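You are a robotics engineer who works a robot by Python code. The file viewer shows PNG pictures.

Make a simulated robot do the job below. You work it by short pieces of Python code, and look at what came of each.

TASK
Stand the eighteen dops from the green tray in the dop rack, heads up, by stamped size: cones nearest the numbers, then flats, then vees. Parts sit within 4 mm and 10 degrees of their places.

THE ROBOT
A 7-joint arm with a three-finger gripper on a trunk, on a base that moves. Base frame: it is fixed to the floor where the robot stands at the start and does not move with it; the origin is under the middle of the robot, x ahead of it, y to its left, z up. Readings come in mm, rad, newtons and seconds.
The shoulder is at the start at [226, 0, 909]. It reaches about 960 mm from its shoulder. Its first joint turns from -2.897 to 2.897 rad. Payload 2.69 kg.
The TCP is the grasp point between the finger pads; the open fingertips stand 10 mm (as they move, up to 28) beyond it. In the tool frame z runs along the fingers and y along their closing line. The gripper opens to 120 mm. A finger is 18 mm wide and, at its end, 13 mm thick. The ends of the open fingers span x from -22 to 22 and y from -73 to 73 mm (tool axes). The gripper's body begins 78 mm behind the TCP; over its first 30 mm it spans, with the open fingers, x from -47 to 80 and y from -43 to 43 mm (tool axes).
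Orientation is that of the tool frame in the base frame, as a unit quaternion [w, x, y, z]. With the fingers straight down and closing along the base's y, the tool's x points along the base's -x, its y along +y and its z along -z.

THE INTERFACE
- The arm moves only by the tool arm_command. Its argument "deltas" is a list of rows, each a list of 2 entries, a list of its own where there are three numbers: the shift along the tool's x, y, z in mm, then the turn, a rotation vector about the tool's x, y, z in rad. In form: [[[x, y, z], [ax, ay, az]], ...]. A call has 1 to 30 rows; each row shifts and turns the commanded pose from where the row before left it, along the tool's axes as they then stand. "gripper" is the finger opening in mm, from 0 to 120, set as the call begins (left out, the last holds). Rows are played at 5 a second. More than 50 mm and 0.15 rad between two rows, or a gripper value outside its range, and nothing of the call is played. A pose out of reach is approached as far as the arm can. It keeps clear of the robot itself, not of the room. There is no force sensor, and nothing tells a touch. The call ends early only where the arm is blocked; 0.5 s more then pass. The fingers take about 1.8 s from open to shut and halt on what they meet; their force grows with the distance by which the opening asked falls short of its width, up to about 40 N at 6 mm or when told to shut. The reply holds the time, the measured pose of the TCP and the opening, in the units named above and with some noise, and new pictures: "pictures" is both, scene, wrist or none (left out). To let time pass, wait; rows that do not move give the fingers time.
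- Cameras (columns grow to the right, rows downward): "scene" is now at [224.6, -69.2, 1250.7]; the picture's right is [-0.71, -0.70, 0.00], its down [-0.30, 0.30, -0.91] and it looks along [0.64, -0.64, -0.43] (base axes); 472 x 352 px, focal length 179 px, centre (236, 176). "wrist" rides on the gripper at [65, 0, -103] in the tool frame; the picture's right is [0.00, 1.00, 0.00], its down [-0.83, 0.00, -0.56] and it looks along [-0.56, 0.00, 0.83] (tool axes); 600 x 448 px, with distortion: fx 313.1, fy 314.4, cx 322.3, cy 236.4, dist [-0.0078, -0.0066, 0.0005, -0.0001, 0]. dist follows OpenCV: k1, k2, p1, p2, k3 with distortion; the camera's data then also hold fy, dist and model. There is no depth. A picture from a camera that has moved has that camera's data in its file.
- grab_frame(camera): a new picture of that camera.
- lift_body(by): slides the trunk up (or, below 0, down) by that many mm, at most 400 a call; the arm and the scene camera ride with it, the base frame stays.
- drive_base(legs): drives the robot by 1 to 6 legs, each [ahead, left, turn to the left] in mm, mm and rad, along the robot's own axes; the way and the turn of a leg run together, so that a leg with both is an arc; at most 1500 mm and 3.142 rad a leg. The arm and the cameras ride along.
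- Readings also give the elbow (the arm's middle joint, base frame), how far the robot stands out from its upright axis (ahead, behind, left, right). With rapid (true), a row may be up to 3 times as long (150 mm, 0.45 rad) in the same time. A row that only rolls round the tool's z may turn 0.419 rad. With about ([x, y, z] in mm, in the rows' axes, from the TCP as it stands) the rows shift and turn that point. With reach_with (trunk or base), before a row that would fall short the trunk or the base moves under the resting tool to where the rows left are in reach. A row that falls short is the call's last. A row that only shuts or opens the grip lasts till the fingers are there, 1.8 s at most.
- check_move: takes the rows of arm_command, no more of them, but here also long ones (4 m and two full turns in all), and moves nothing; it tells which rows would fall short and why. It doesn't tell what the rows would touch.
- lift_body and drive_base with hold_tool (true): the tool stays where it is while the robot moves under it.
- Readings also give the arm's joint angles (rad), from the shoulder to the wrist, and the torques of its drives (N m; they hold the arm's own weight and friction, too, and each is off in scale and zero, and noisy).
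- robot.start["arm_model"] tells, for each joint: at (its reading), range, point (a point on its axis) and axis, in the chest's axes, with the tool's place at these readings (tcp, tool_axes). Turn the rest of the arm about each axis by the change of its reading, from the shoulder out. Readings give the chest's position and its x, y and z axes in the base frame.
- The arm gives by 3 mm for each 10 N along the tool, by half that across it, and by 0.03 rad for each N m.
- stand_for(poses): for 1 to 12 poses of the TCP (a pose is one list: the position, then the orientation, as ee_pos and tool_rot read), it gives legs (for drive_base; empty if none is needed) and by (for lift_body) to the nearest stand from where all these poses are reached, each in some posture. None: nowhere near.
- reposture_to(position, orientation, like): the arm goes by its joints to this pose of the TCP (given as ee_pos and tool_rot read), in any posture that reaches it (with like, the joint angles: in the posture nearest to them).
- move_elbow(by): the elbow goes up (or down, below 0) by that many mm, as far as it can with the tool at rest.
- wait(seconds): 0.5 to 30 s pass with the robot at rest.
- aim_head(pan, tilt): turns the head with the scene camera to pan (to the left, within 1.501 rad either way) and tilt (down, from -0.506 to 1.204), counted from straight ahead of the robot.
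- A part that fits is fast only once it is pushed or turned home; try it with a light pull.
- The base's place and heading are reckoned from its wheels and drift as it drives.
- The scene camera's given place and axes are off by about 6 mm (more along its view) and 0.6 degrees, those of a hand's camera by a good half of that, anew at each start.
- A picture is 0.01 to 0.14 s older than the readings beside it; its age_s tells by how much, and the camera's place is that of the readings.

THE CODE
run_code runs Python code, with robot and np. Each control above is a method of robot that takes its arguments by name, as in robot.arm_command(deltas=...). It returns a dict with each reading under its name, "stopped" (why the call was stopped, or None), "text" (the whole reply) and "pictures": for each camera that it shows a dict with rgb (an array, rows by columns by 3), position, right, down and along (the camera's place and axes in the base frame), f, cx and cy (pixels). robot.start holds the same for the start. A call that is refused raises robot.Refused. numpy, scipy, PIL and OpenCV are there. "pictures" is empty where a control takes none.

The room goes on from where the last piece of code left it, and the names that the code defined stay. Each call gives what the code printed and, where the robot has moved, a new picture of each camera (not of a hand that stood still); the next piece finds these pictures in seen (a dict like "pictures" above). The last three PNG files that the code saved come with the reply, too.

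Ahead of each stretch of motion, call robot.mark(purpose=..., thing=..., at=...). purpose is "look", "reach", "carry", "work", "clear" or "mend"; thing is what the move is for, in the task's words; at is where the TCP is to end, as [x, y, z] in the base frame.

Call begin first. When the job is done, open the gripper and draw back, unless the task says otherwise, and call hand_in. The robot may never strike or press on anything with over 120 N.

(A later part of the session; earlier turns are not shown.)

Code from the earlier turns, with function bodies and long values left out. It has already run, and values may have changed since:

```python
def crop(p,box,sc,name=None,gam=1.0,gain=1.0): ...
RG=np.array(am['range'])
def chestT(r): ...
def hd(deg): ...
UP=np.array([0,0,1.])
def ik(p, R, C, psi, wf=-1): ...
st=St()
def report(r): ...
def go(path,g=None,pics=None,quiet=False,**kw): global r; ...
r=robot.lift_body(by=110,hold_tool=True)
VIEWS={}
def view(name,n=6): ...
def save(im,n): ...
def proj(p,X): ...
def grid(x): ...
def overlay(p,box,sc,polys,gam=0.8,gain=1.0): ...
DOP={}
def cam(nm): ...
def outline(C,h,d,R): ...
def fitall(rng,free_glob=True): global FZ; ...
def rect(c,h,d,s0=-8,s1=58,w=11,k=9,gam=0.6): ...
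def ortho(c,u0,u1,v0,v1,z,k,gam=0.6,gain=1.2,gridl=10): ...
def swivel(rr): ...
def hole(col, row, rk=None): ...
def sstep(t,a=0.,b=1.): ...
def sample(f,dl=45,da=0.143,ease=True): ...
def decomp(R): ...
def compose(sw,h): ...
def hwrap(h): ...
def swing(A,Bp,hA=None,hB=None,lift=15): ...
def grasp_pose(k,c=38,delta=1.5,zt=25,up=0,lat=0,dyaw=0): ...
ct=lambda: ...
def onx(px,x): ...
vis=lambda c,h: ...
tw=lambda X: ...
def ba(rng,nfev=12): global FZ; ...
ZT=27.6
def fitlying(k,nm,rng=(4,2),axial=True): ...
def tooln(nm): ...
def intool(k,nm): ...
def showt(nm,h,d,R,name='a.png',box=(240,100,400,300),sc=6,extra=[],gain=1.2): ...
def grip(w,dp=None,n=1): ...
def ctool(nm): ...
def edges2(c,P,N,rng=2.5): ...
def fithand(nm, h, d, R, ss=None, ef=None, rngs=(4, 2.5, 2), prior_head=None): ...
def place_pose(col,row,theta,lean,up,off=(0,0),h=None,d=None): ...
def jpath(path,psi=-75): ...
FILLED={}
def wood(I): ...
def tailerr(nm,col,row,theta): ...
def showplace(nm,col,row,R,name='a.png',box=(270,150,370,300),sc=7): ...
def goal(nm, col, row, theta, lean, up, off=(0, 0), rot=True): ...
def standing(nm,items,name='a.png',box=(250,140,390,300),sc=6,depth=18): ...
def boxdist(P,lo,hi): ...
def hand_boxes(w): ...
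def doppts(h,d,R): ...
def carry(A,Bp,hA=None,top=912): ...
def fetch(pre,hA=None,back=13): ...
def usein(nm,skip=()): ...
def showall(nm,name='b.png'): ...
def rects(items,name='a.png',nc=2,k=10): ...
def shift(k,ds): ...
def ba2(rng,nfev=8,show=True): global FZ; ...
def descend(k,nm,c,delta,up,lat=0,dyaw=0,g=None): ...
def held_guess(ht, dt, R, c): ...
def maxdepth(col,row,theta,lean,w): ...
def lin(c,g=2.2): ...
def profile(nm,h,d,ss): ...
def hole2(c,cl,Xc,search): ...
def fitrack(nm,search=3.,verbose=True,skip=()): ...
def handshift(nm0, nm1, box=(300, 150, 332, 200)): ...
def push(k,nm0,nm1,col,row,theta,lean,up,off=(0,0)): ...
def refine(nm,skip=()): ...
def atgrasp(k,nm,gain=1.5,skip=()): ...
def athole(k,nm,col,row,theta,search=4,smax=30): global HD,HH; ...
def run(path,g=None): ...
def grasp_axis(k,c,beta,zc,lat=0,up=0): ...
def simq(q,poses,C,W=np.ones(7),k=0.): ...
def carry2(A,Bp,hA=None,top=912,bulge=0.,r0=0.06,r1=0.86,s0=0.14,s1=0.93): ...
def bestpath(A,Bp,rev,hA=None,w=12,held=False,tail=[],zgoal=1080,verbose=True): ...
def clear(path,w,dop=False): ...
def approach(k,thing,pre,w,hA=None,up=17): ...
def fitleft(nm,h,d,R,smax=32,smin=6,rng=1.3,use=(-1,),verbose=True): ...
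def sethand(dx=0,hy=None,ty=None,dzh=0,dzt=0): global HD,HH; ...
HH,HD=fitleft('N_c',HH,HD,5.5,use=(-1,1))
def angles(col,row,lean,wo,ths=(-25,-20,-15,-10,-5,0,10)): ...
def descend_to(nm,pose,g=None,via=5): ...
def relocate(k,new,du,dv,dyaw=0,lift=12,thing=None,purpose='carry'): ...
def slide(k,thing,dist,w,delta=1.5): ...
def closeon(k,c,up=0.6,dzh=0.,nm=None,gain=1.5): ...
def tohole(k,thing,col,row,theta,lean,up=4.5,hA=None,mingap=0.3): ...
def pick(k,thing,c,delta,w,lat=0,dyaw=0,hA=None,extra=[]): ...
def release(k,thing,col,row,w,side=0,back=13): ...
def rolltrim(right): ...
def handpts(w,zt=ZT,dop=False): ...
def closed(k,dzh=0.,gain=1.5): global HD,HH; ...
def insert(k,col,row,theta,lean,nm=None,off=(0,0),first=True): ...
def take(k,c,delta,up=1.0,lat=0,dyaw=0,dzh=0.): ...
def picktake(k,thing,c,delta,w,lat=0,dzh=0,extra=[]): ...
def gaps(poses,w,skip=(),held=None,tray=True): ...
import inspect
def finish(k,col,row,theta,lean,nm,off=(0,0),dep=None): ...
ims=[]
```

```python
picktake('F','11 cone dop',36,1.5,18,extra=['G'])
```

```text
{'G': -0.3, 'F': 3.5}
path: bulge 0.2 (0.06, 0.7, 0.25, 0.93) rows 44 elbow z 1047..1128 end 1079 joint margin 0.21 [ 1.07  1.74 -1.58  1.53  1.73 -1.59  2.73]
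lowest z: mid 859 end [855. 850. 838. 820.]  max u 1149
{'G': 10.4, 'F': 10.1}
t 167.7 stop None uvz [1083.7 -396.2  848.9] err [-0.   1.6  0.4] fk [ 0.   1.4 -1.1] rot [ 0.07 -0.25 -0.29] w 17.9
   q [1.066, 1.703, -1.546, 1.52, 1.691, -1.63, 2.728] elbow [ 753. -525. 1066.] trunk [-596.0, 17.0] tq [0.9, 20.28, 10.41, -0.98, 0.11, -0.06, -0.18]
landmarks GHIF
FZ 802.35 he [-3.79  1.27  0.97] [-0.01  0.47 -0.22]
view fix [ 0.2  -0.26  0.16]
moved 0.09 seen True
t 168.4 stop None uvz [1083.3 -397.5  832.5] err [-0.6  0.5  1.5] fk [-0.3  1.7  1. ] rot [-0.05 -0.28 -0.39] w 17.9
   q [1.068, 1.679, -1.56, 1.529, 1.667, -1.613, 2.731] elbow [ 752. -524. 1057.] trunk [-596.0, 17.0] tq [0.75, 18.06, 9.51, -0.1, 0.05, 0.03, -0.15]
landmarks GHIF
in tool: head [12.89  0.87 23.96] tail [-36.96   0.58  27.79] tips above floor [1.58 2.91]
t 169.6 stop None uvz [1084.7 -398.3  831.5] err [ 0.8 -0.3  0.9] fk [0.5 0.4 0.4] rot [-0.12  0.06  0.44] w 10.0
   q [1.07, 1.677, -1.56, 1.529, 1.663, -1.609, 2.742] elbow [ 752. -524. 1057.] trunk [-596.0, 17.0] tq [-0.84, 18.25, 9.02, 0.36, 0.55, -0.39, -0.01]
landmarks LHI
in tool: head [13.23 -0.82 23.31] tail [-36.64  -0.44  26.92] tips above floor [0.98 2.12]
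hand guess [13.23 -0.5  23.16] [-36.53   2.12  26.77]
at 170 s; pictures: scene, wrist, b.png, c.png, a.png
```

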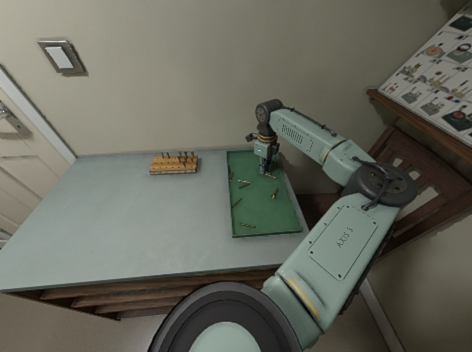

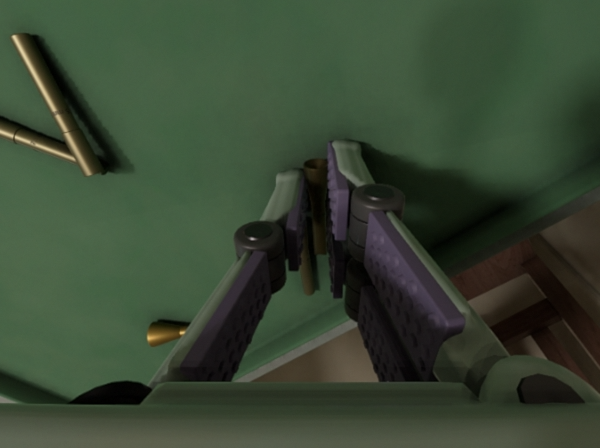

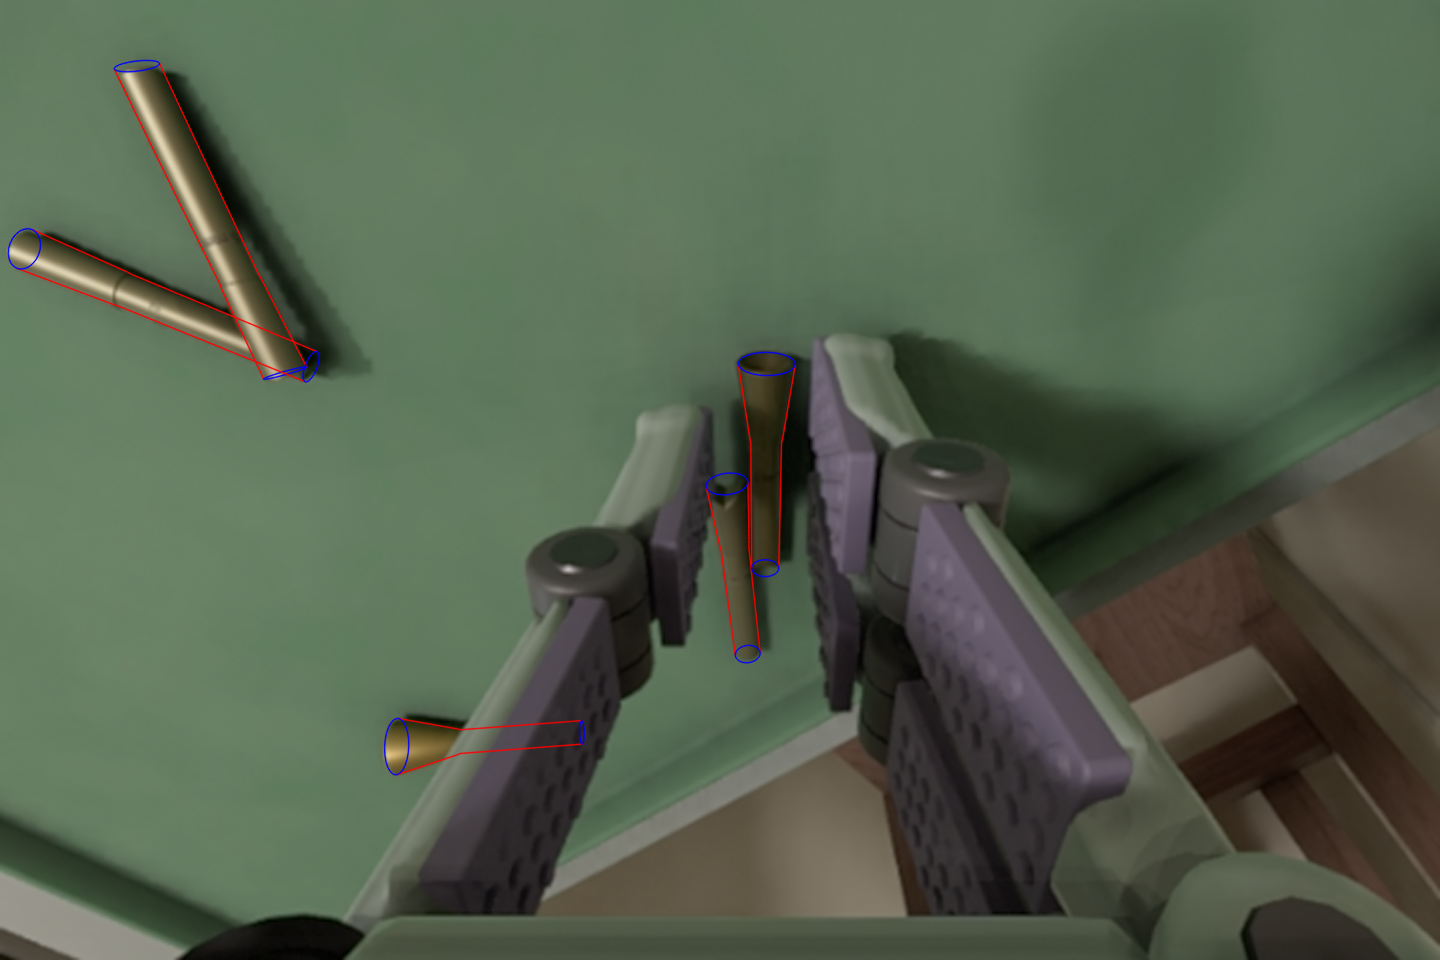

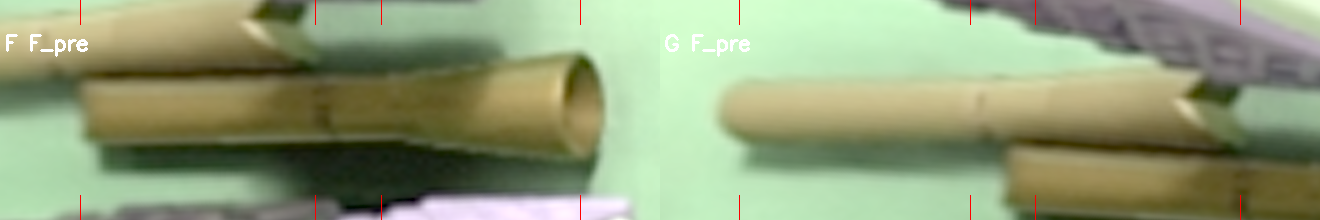

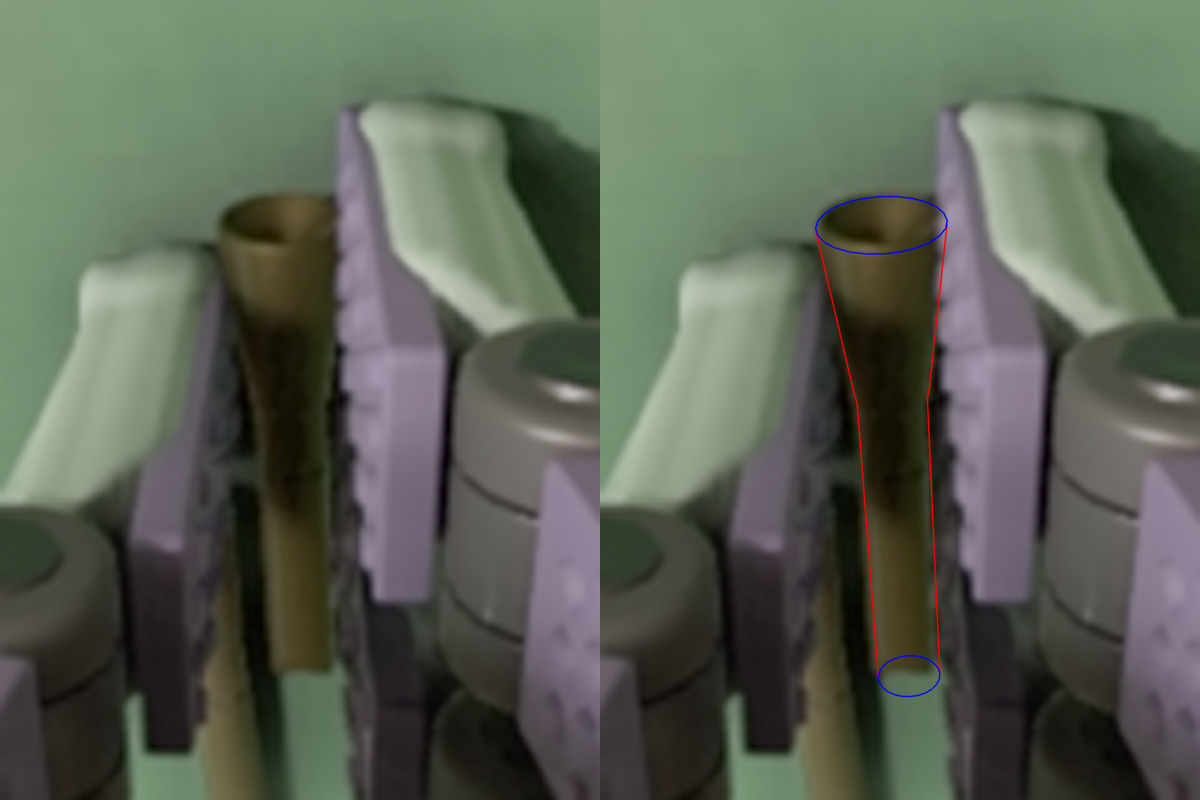

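```python
sethand(0.4,-0.4,1.5);angles(2,0,2,14.5,(-10,-5,0));tohole('F','11 cone dop',2,0,-3,2)
```

```text
-10 {'hole1': 1.2} {'hole1': -1.0} q6 -1.83
-5 {'hole1': 1.4} {'hole1': -0.8} q6 -1.74
0 {'hole1': 1.5} {'hole1': -0.8} q6 -1.64
path: bulge 0 (0.06, 0.7, 0.25, 0.93) rows 44 elbow z 1067..1173 end 1097 joint margin 0.13 [ 0.36  1.85 -2.16  2.15  0.14 -1.69 -0.86]
lowest z: mid 847 end [838. 830. 827. 812.]  max u 1149
max depth 13.3 {'hole1': 1.4}
t 179.7 stop None uvz [1103.7  -47.7  869.2] err [ 0.9 -0.8  0.2] fk [ 0.8 -0.5 -0. ] rot [ 0.18 -0.07  0.2 ] w 10.0
   q [0.449, 1.747, -2.039, 2.168, 0.072, -1.695, -1.023] elbow [ 884. -355. 1064.] trunk [-596.0, 17.0] tq [0.29, 16.55, 9.96, 0.38, -1.49, -0.74, -0.11]
rack [1155.3   -24.8   825.37] yaw -1.78 holes [2, 4, 5, 6, 12, 13, 20] rms 0.04 sd [0.18 0.06 0.18]
side fit: inliers 24/24 head [13.63 -0.52 23.13] tail [-36.21   1.83  26.74]
tail - hole: fwd 1.72 right -0.89 up 4.78   lean fwd 2.1 right -0.4
at 180 s; pictures: scene, wrist, a.png
```

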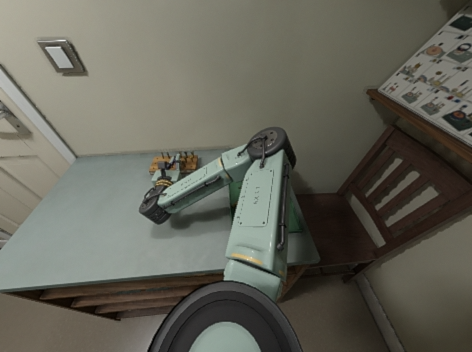

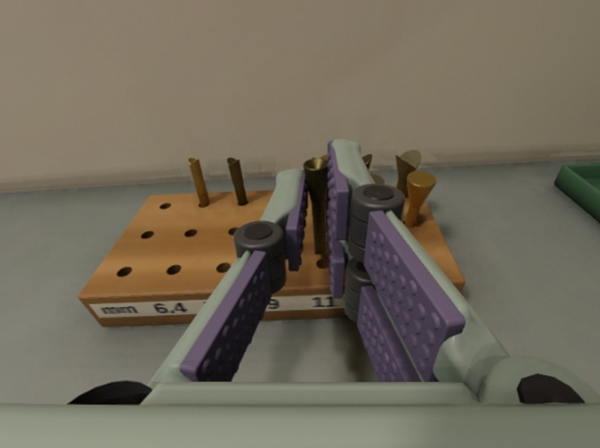

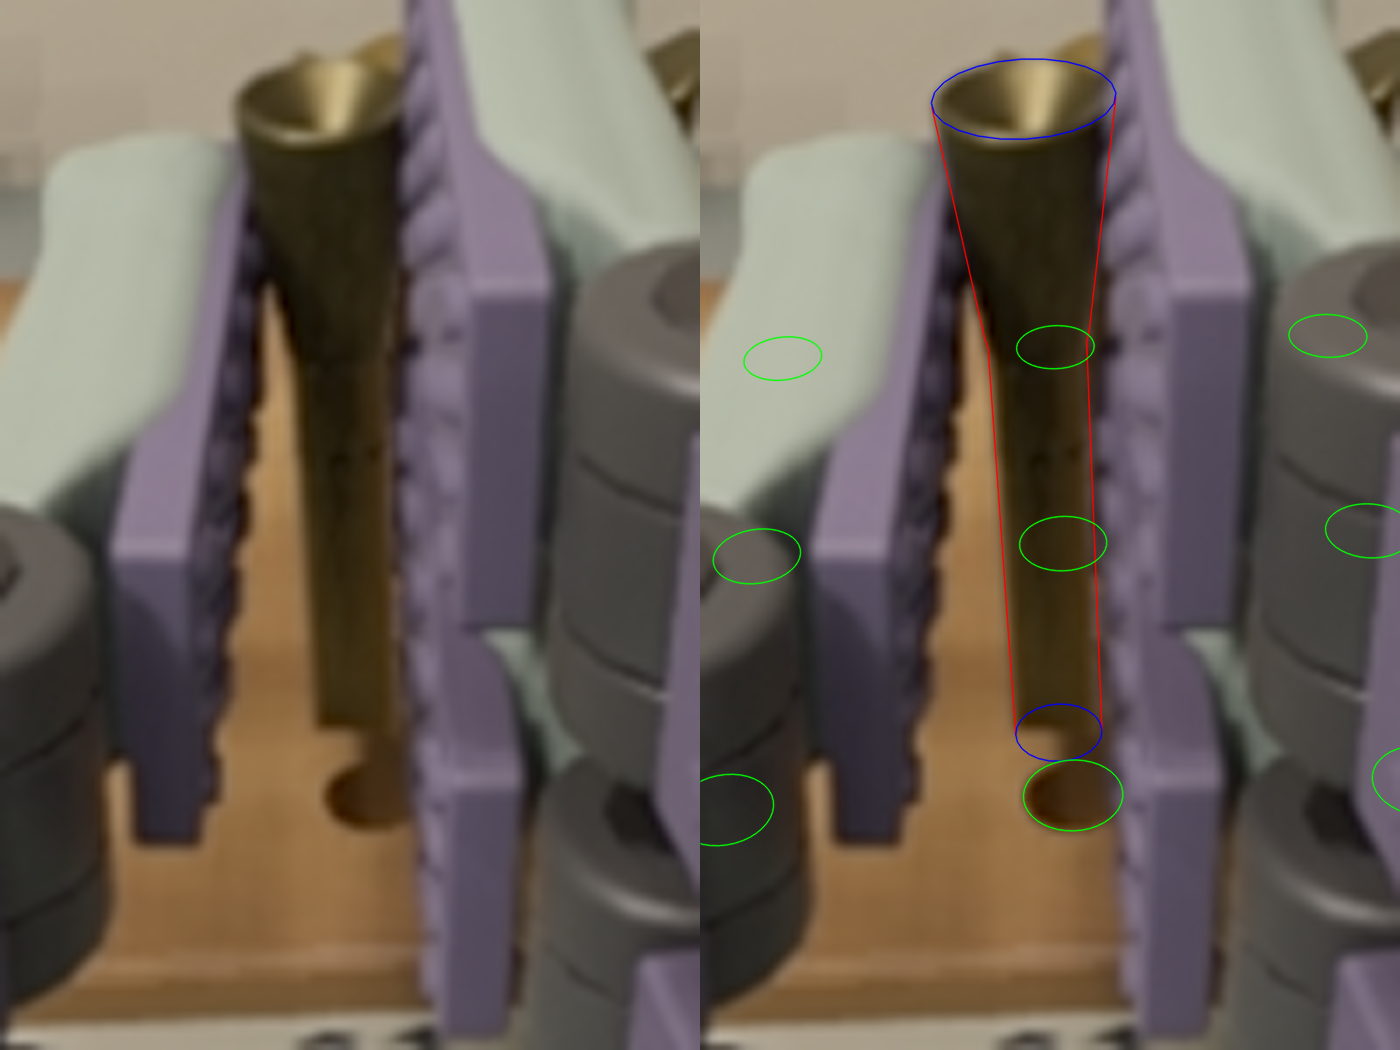

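```python
exec(inspect.getsource(insert).replace('e[2]>-3.0','e[2]>-2.0'))
if insert('F',2,0,-3,2,off=(-0.6,0)): release('F','11 cone dop',2,0,15,side=-1.0)
```

```text
tail - hole: fwd 0.14 right -0.84 up 0.73   lean fwd 2.0 right -0.4
tail - hole: fwd 0.22 right 0.37 up 1.45   lean fwd 2.2 right -2.0
tail - hole: fwd -1.04 right -0.15 up 1.47   lean fwd 2.2 right -1.5
tail - hole: fwd -0.10 right 0.11 up -4.80   lean fwd 2.1 right -1.5
tail - hole: fwd -0.91 right -0.19 up -8.90   lean fwd 2.1 right -1.5
slip (0.0, 0.0, 0.99) rack [1155.7  -23.7  825. ] -1.86
t 182.3 stop None uvz [1101.7  -45.4  854.5] err [1.5 2.  0.5] fk [1.2 0.3 1.5] rot [ 0.02 -0.07 -0.14] w 10.0
   q [0.435, 1.728, -2.068, 2.159, 0.052, -1.707, -1.023] elbow [ 884. -349. 1061.] trunk [-596.0, 17.0] tq [-0.78, 16.13, 9.43, 0.18, -1.59, -0.87, -0.1]
t 183.6 stop None uvz [1078.6  -46.5  878.7] err [ 0.4 -1.3  0.7] fk [ 1.2 -0.4  2.5] rot [ 0.13 -0.2   0.07] w 15.2
   q [0.447, 1.765, -2.028, 2.241, 0.094, -1.763, -1.03] elbow [ 881. -350. 1074.] trunk [-596.0, 17.0] tq [-0.48, 16.13, 9.01, 0.14, -1.58, -0.73, -0.1]
rack [1156.13  -23.32  825.62] yaw -1.78 holes [5, 6, 11, 12, 13, 20] rms 0.03 sd [0.28 0.08 0.26]
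at 184 s; pictures: scene, wrist, b.png, a.png
```

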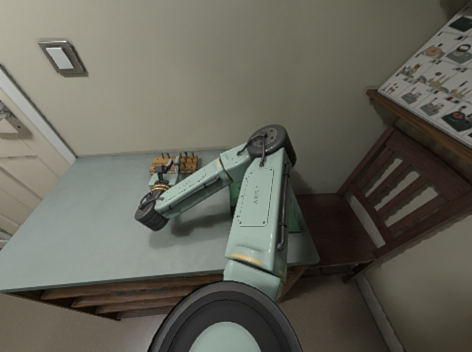

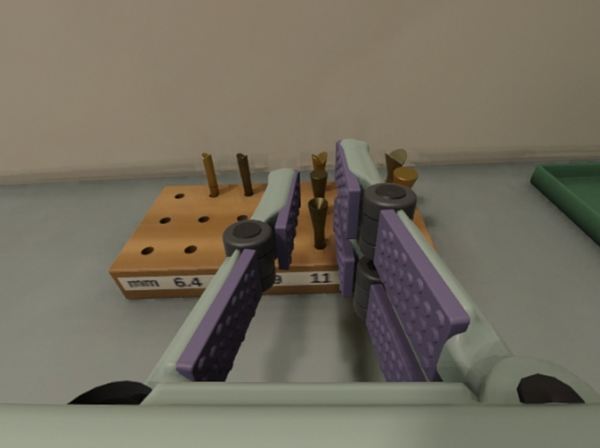

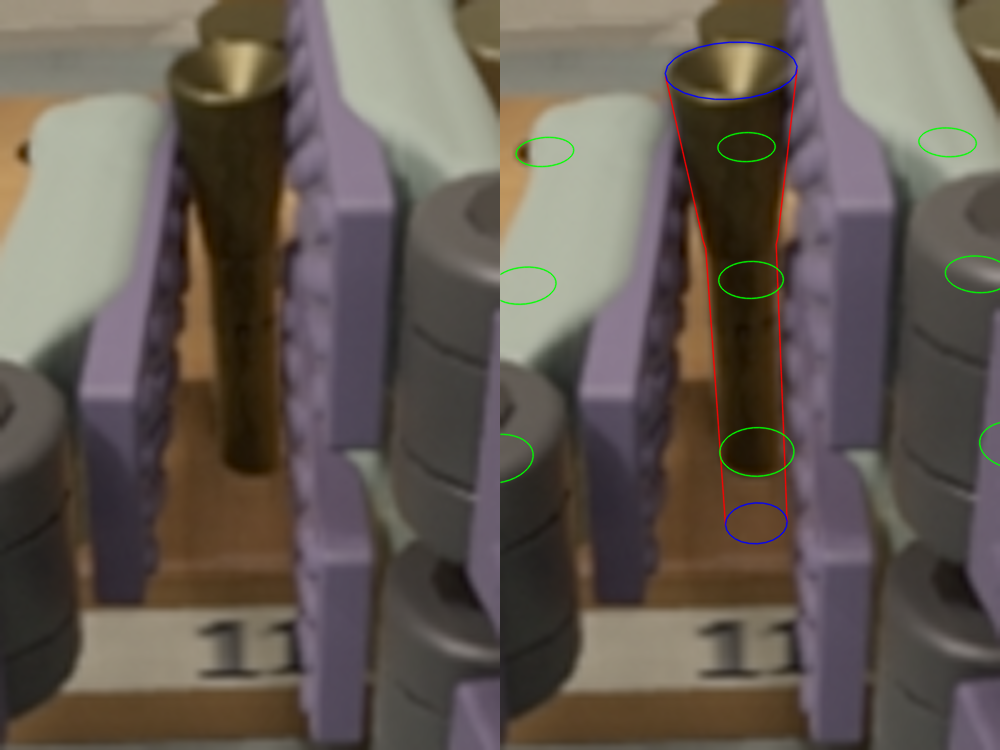

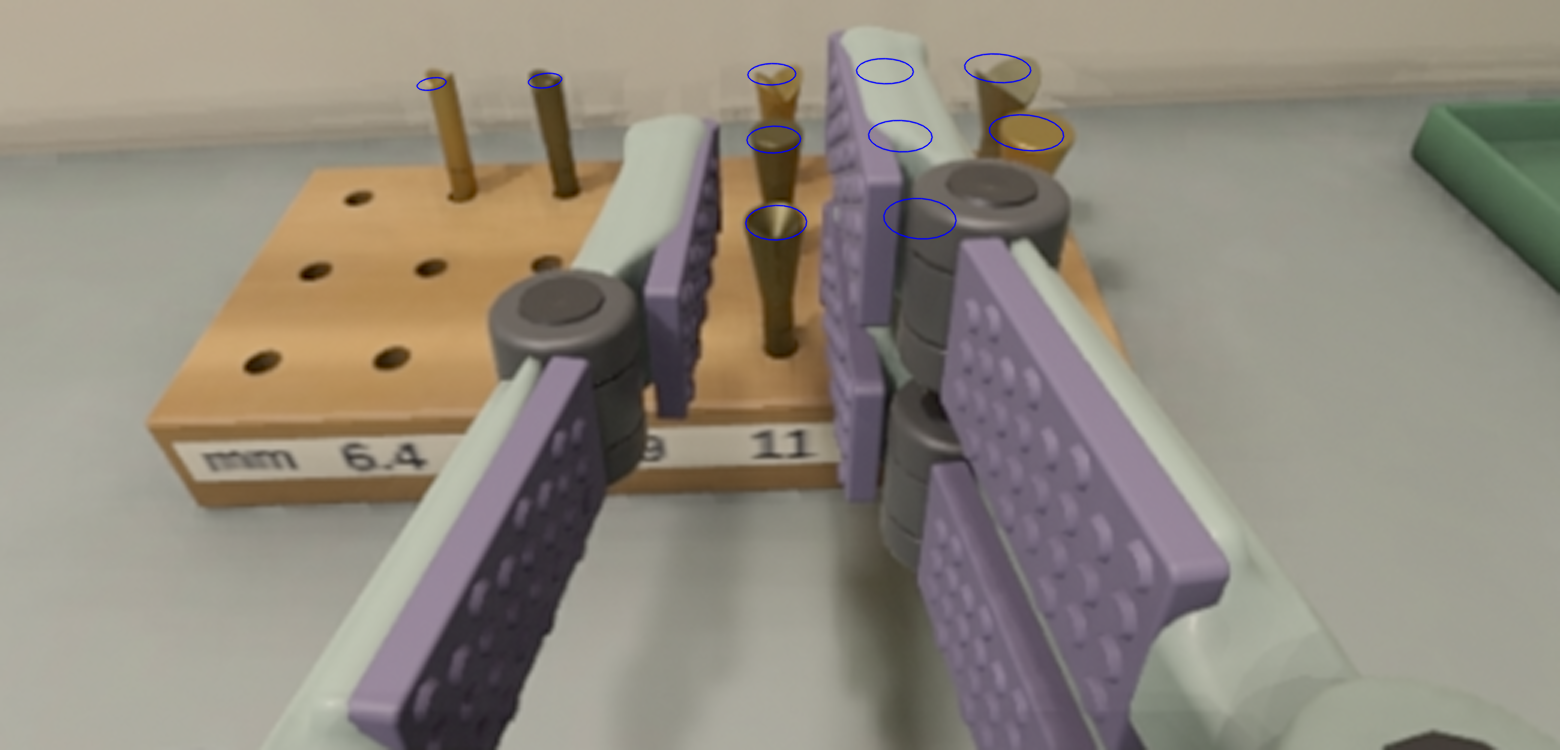

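```python
picktake('L','15 cone dop',35,1.5,22)
```

```text
{'L': 3.5}
path: bulge 0.2 (0.06, 0.7, 0.25, 0.93) rows 33 elbow z 1042..1116 end 1064 joint margin 0.21 [ 1.44  1.68 -1.48  1.99  1.69 -1.6   1.24]
lowest z: mid 861 end [856. 849. 838. 820.]  max u 1109
{'L': 7.9}
t 190.9 stop None uvz [ 957.8 -415.9  849.2] err [ 0.3 -0.4  0.7] fk [-0.1 -1.1 -0.4] rot [ 0.05  0.01 -0.02] w 22.3
   q [1.436, 1.702, -1.484, 1.991, 1.7, -1.59, 1.239] elbow [ 634. -577. 1069.] trunk [-596.0, 17.0] tq [-0.44, 15.86, 10.3, -0.62, 0.03, 0.05, -0.09]
landmarks LH
FZ 802.34 he [-3.78  1.27  0.97] [-0.01  0.47 -0.22]
view fix [-0.14  0.38 -0.14]
moved 0.04 seen True
t 191.6 stop None uvz [ 957.8 -416.7  832.6] err [-0.1 -1.7  1.6] fk [ 0.  -1.9  1.5] rot [ 0.09 -0.15 -0.02] w 22.3
   q [1.436, 1.677, -1.51, 1.995, 1.669, -1.574, 1.239] elbow [ 629. -581. 1058.] trunk [-596.0, 17.0] tq [0.9, 13.95, 8.88, -0.05, 0.14, -0.42, -0.29]
landmarks LH
in tool: head [16.15  0.69 22.58] tail [-33.52   0.65  28.24] tips above floor [2.29 3.48]
t 192.2 stop None uvz [ 958.6 -414.2  831.9] err [ 1.9 -0.1  2. ] fk [ 1.9 -1.1  1.5] rot [-0.52 -0.06  0.09] w 12.3
   q [1.438, 1.674, -1.51, 2.0, 1.665, -1.567, 1.244] elbow [ 631. -579. 1061.] trunk [-596.0, 17.0] tq [1.47, 14.54, 7.9, 0.08, 0.11, -1.03, -0.18]
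landmarks H
in tool: head [15.26 -1.63 21.62] tail [-34.41  -1.64  27.34] tips above floor [1.32 2.55]
hand guess [15.26 -1.35 21.47] [-34.09   3.22  27.15]
at 192 s; pictures: scene, wrist, b.png, c.png, a.png
```

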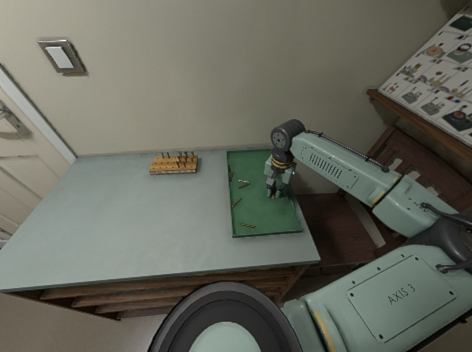

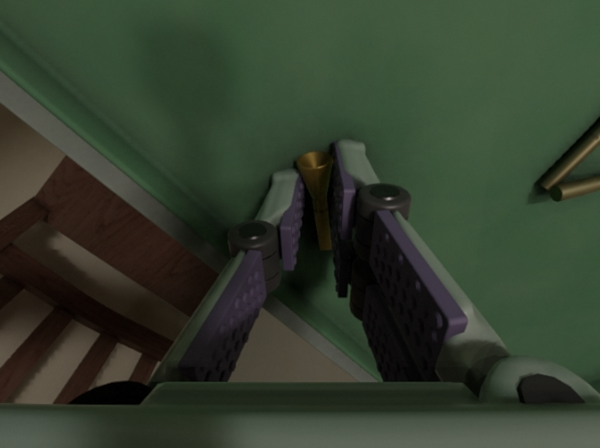

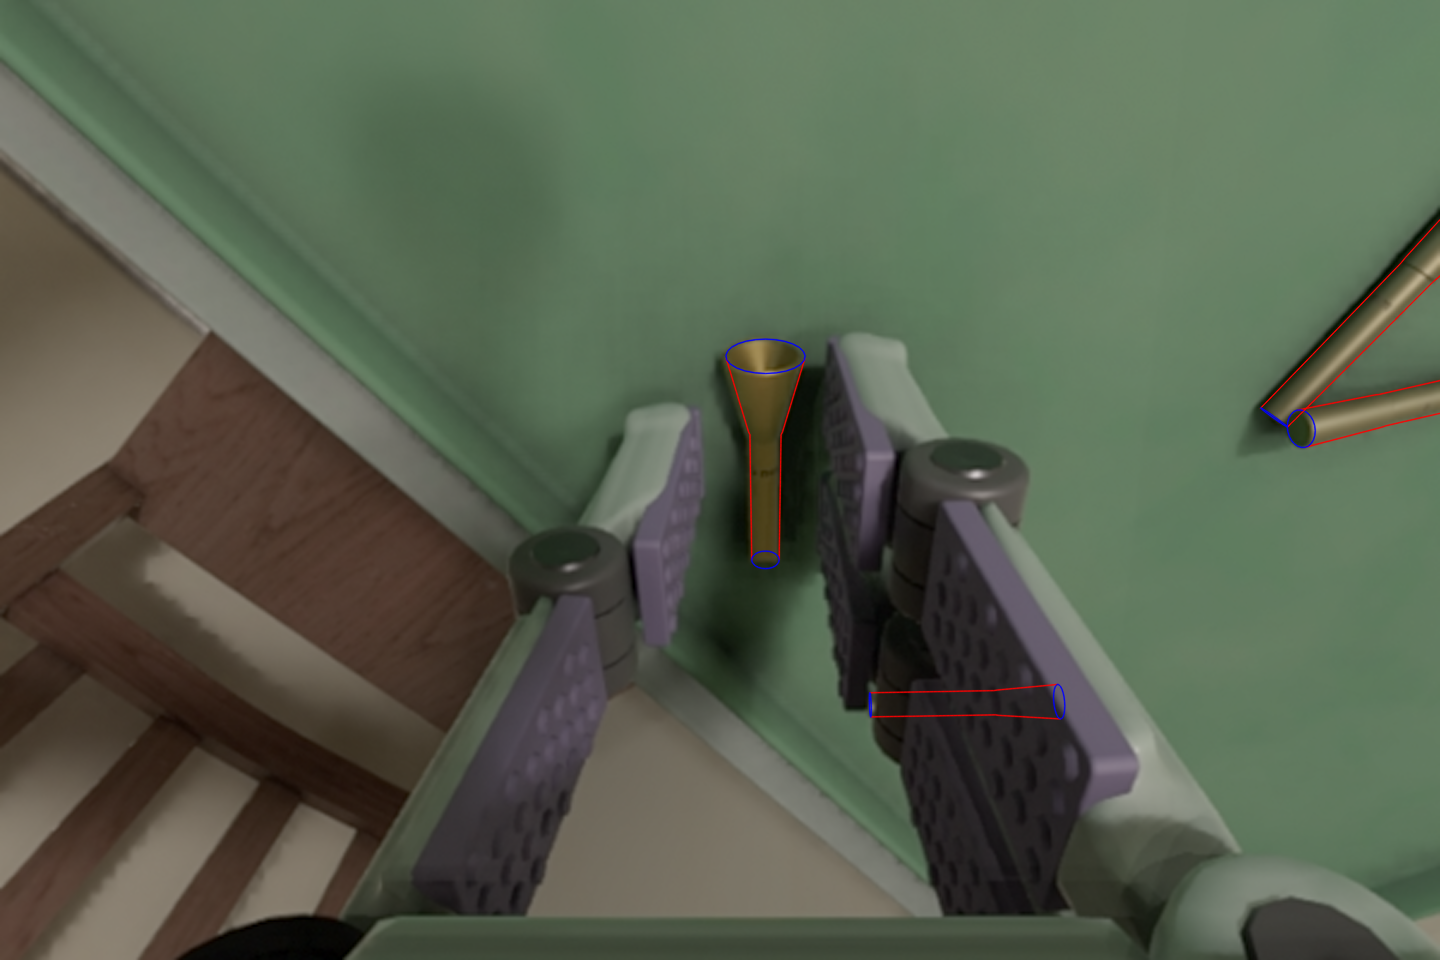

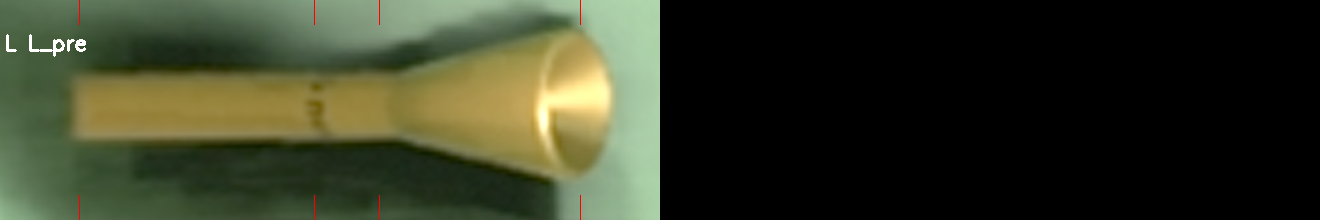

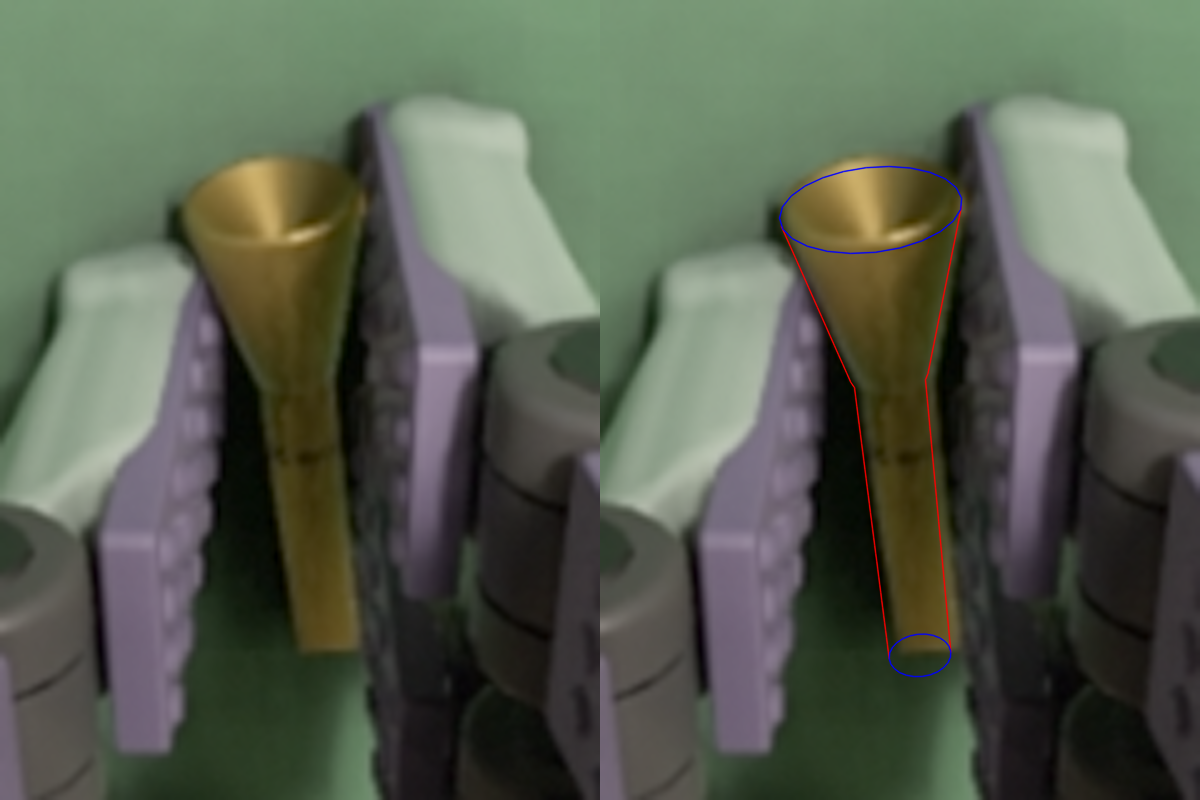

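```python
sethand(0.8,-1.15,4.25);showt('L_c',HH,HD,7.5,box=(260,120,380,280),gain=1.5,sc=5);angles(0,0,2,19,(0,10,20,25,28,32))
```

```text
0 {'hole1': -1.0} {'hole1': -3.2} q6 -1.55
10 {'hole1': -1.6} {'hole1': -3.6} q6 -1.30
20 {'hole1': -0.6} {'hole1': -2.9} q6 -1.02
25 {'hole1': 0.1} {'hole1': -1.3} q6 -0.88
28 {'hole7': 11.9, 'hole1': 0.8} {'hole7': 11.9, 'hole1': -0.1} q6 -0.79
32 {'hole7': 10.8, 'hole1': 1.8} {'hole7': 10.8, 'hole1': 1.4} q6 -0.68
at 192 s; pictures: a.png
```

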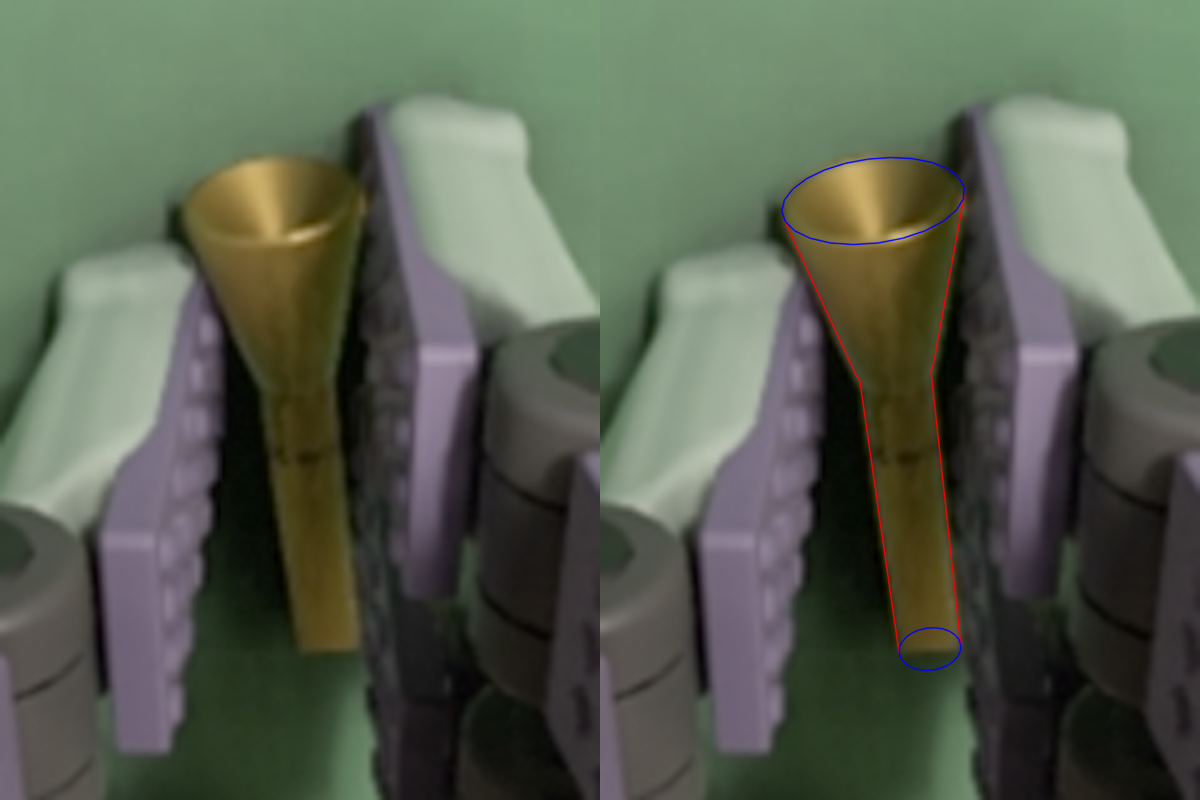

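```python
tohole('L','15 cone dop',0,0,30,2)
```

```text
path: bulge -0.4 (0.2, 0.88, 0.12, 0.8) rows 33 elbow z 1068..1120 end 1086 joint margin 0.12 [ 0.97  1.81 -2.1   2.23 -0.53 -0.79 -0.8 ]
lowest z: mid 850 end [835. 828. 824. 812.]  max u 1142
max depth 9.2 {'hole7': 11.5, 'hole1': 1.4}
t 199.8 stop None uvz [1106.3 -111.7  867.4] err [ 1.8 -1.   0. ] fk [ 2.1 -1.  -0.1] rot [0.25 0.04 0.29] w 12.3
   q [0.979, 1.829, -2.079, 2.236, -0.506, -0.771, -0.798] elbow [ 771. -506. 1097.] trunk [-596.0, 17.0] tq [-0.36, 14.97, 9.68, -0.21, -0.93, -1.02, -0.04]
rack [1155.49  -23.47  825.9 ] yaw -1.79 holes [0, 3, 4, 5, 6, 10, 12, 13, 20] rms 0.05 sd [0.18 0.11 0.21]
side fit: inliers 20/24 head [16.05 -1.98 21.38] tail [-33.33   4.09  27.06]
tail - hole: fwd 1.81 right 1.62 up 4.25   lean fwd 2.1 right -0.5
at 200 s; pictures: scene, wrist, a.png
```

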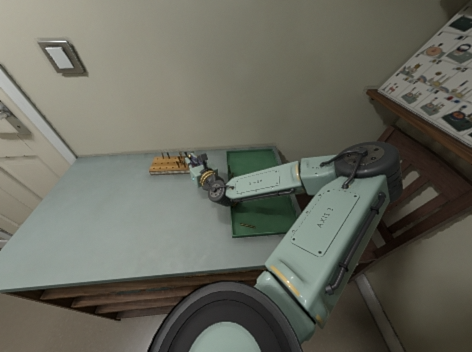

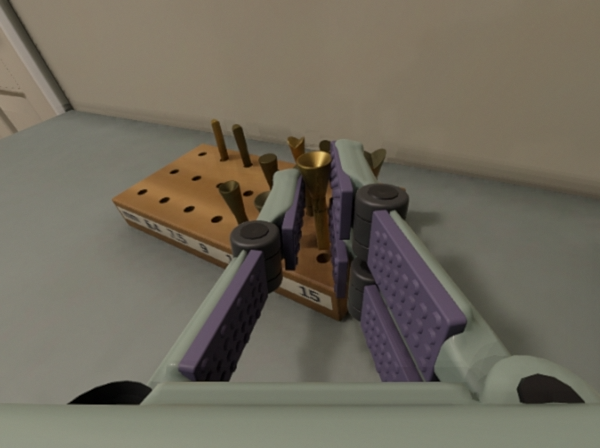

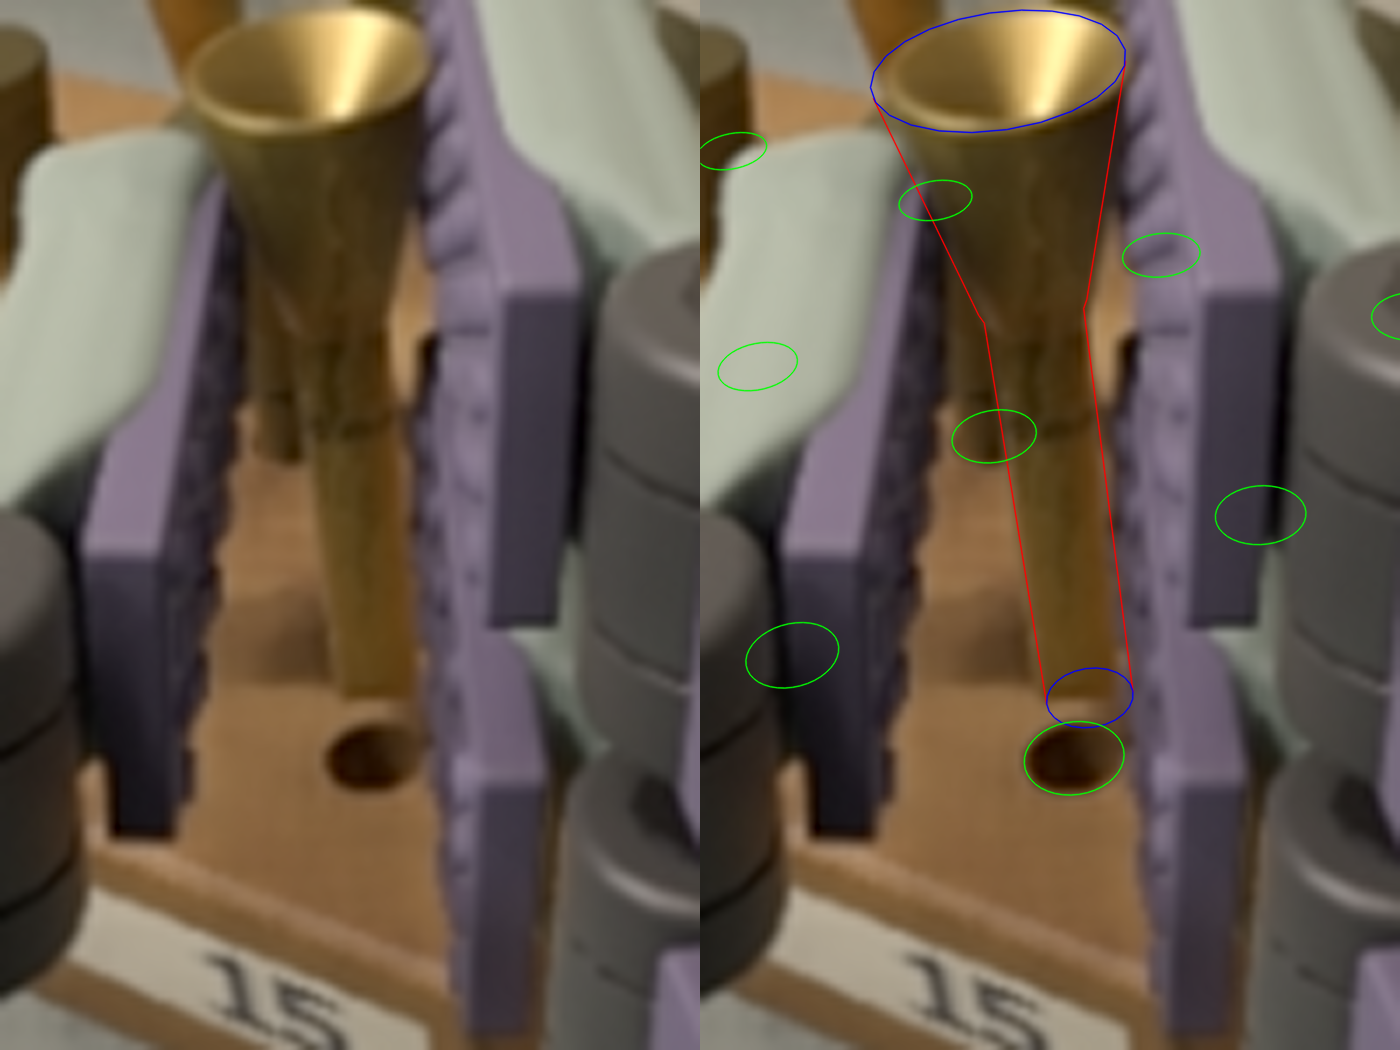

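```python
sethand(0,-1.15,3.7)
if insert('L',0,0,30,2,off=(-0.6,0)): release('L','15 cone dop',0,0,20,side=0.5)
```

```text
tail - hole: fwd -0.74 right -0.78 up 0.68   lean fwd 2.1 right 1.1
tail - hole: fwd -1.17 right 0.68 up 1.71   lean fwd 2.2 right -0.9
tail - hole: fwd -0.07 right 0.09 up 1.47   lean fwd 2.0 right 0.2
tail - hole: fwd -0.65 right 0.18 up -5.44   lean fwd 2.0 right 0.3
tail - hole: fwd -0.80 right 0.00 up -6.40   lean fwd 2.0 right 0.3
slip (0.2, 0.0, 0.99) rack [1155.7  -23.6  825.9] -1.81
t 202.6 stop None uvz [1103.2 -111.5  856.9] err [ 0.9 -0.7  0.8] fk [ 1.7 -1.1  0.5] rot [ 0.2   0.09 -0.19] w 12.3
   q [0.974, 1.805, -2.1, 2.234, -0.527, -0.789, -0.813] elbow [ 773. -504. 1086.] trunk [-596.0, 17.0] tq [-0.11, 14.7, 9.99, 0.15, -1.14, -1.02, -0.11]
t 204.1 stop None uvz [1082.5 -122.1  881.7] err [-1.   0.1  1.6] fk [ 0.1 -1.3  0.3] rot [ 0.11 -0.07 -0.09] w 20.3
   q [1.047, 1.871, -2.063, 2.32, -0.501, -0.78, -0.81] elbow [ 751. -514. 1108.] trunk [-596.0, 17.0] tq [0.27, 13.76, 9.12, -0.04, -1.01, -0.86, -0.02]
rack [1155.01  -23.06  826.01] yaw -1.77 holes [3, 4, 5, 6, 12, 13, 20] rms 0.02 sd [0.4  0.25 0.37]
at 204 s; pictures: scene, wrist, b.png, a.png
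```

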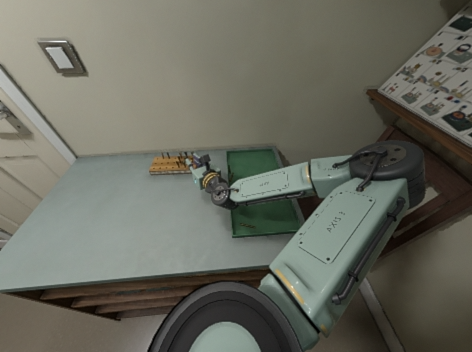

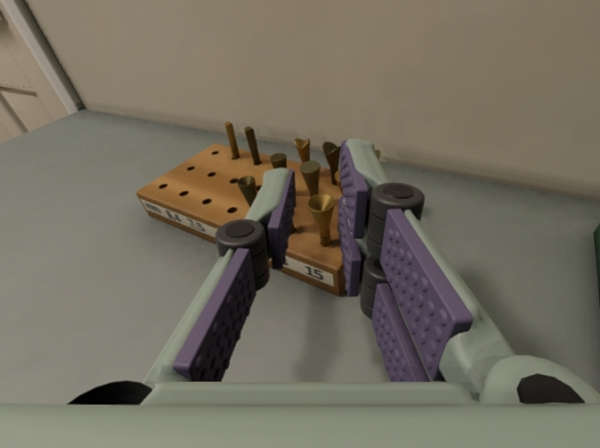

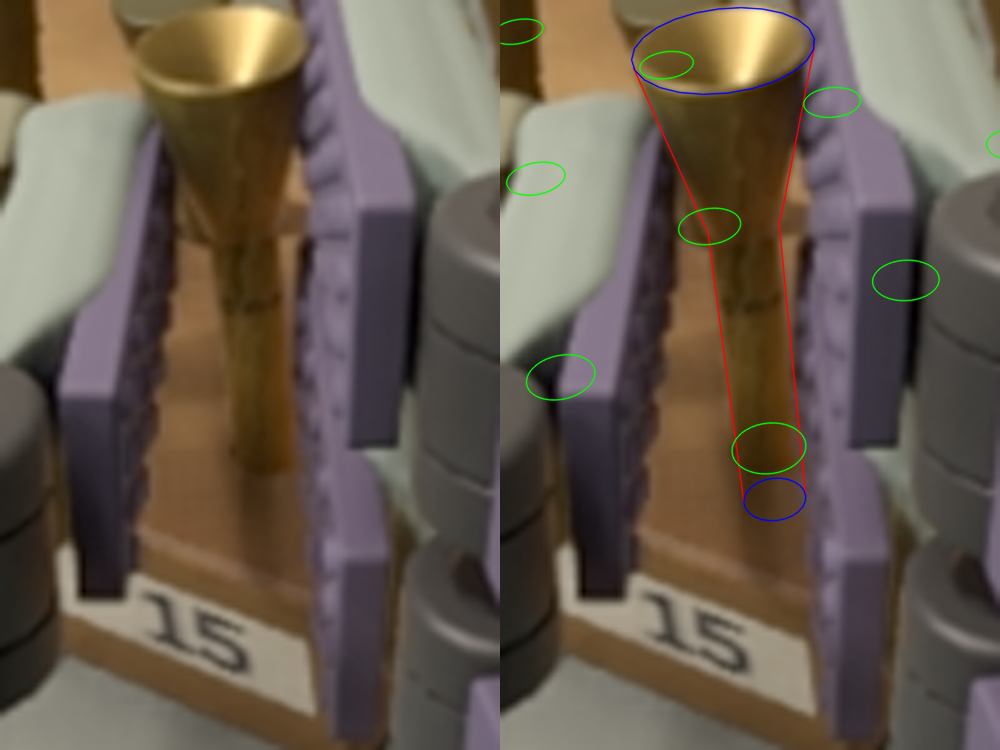

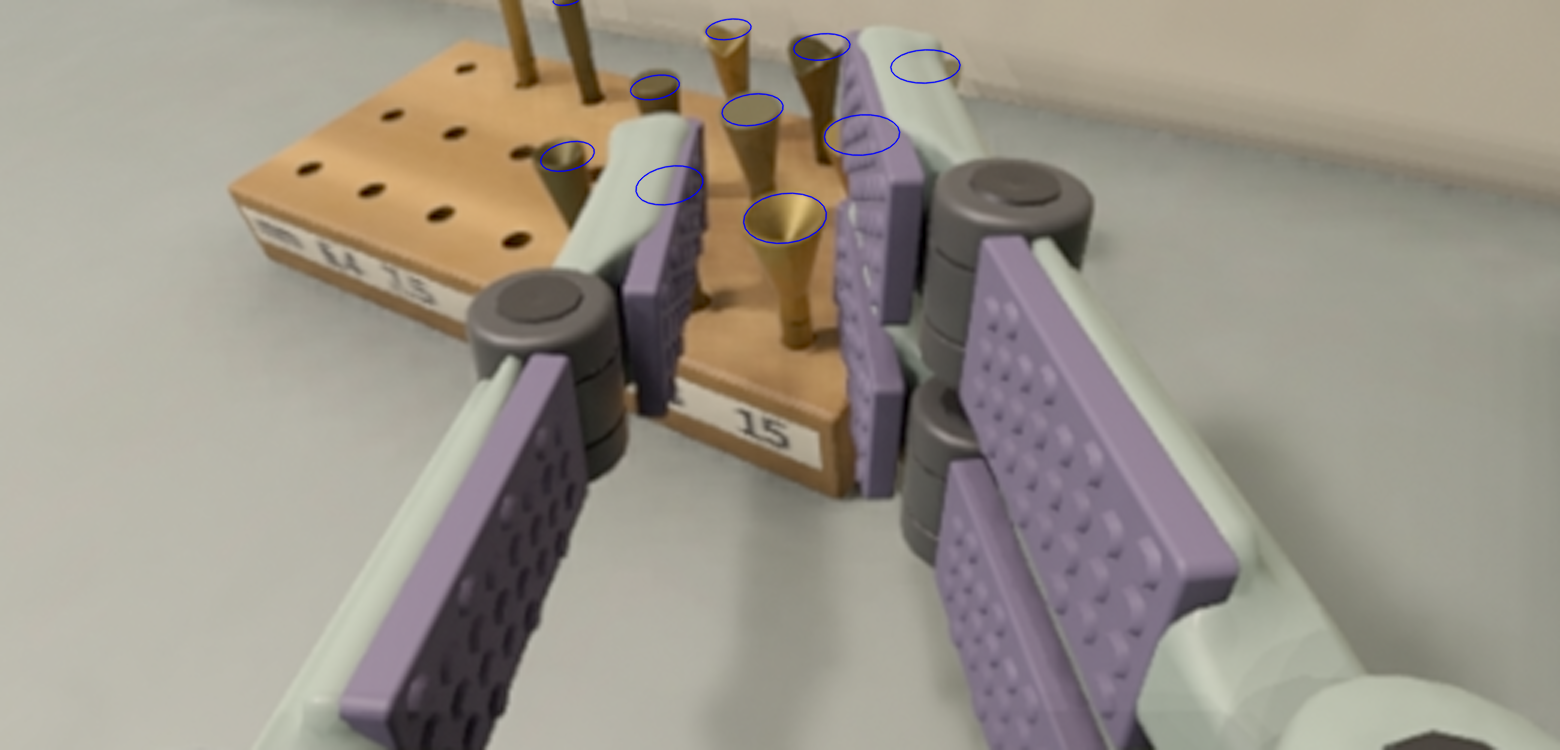

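```python
picktake('G','9 vee dop',37,1.5,16,dzh=0.3)
```

```text
{'G': 3.5}
path: bulge -0.4 (0.06, 0.86, 0.14, 0.93) rows 43 elbow z 1086..1174 end 1086 joint margin 0.12 [ 1.15  1.76 -1.59  1.6   1.75 -1.57  2.64]
lowest z: mid 861 end [856. 850. 838. 820.]  max u 1122
{'G': 11.4}
t 213.6 stop None uvz [1062.  -413.9  847.6] err [ 0.5 -0.8 -0.9] fk [ 1.6 -1.2 -1.4] rot [-0.09  0.16 -0.14] w 16.1
   q [1.147, 1.656, -1.491, 1.595, 1.646, -1.667, 2.648] elbow [ 730. -540. 1052.] trunk [-596.0, 17.0] tq [-0.64, 19.41, 11.0, -0.21, 0.06, -0.06, -0.02]
landmarks I
FZ 802.29 he [-3.78  1.28  0.97] [-0.01  0.47 -0.22]
view fix [-0.58 -0.04  0.3 ]
moved 0.05 seen False
LOOK FIRST
at 214 s; pictures: scene, wrist, b.png, c.png
```

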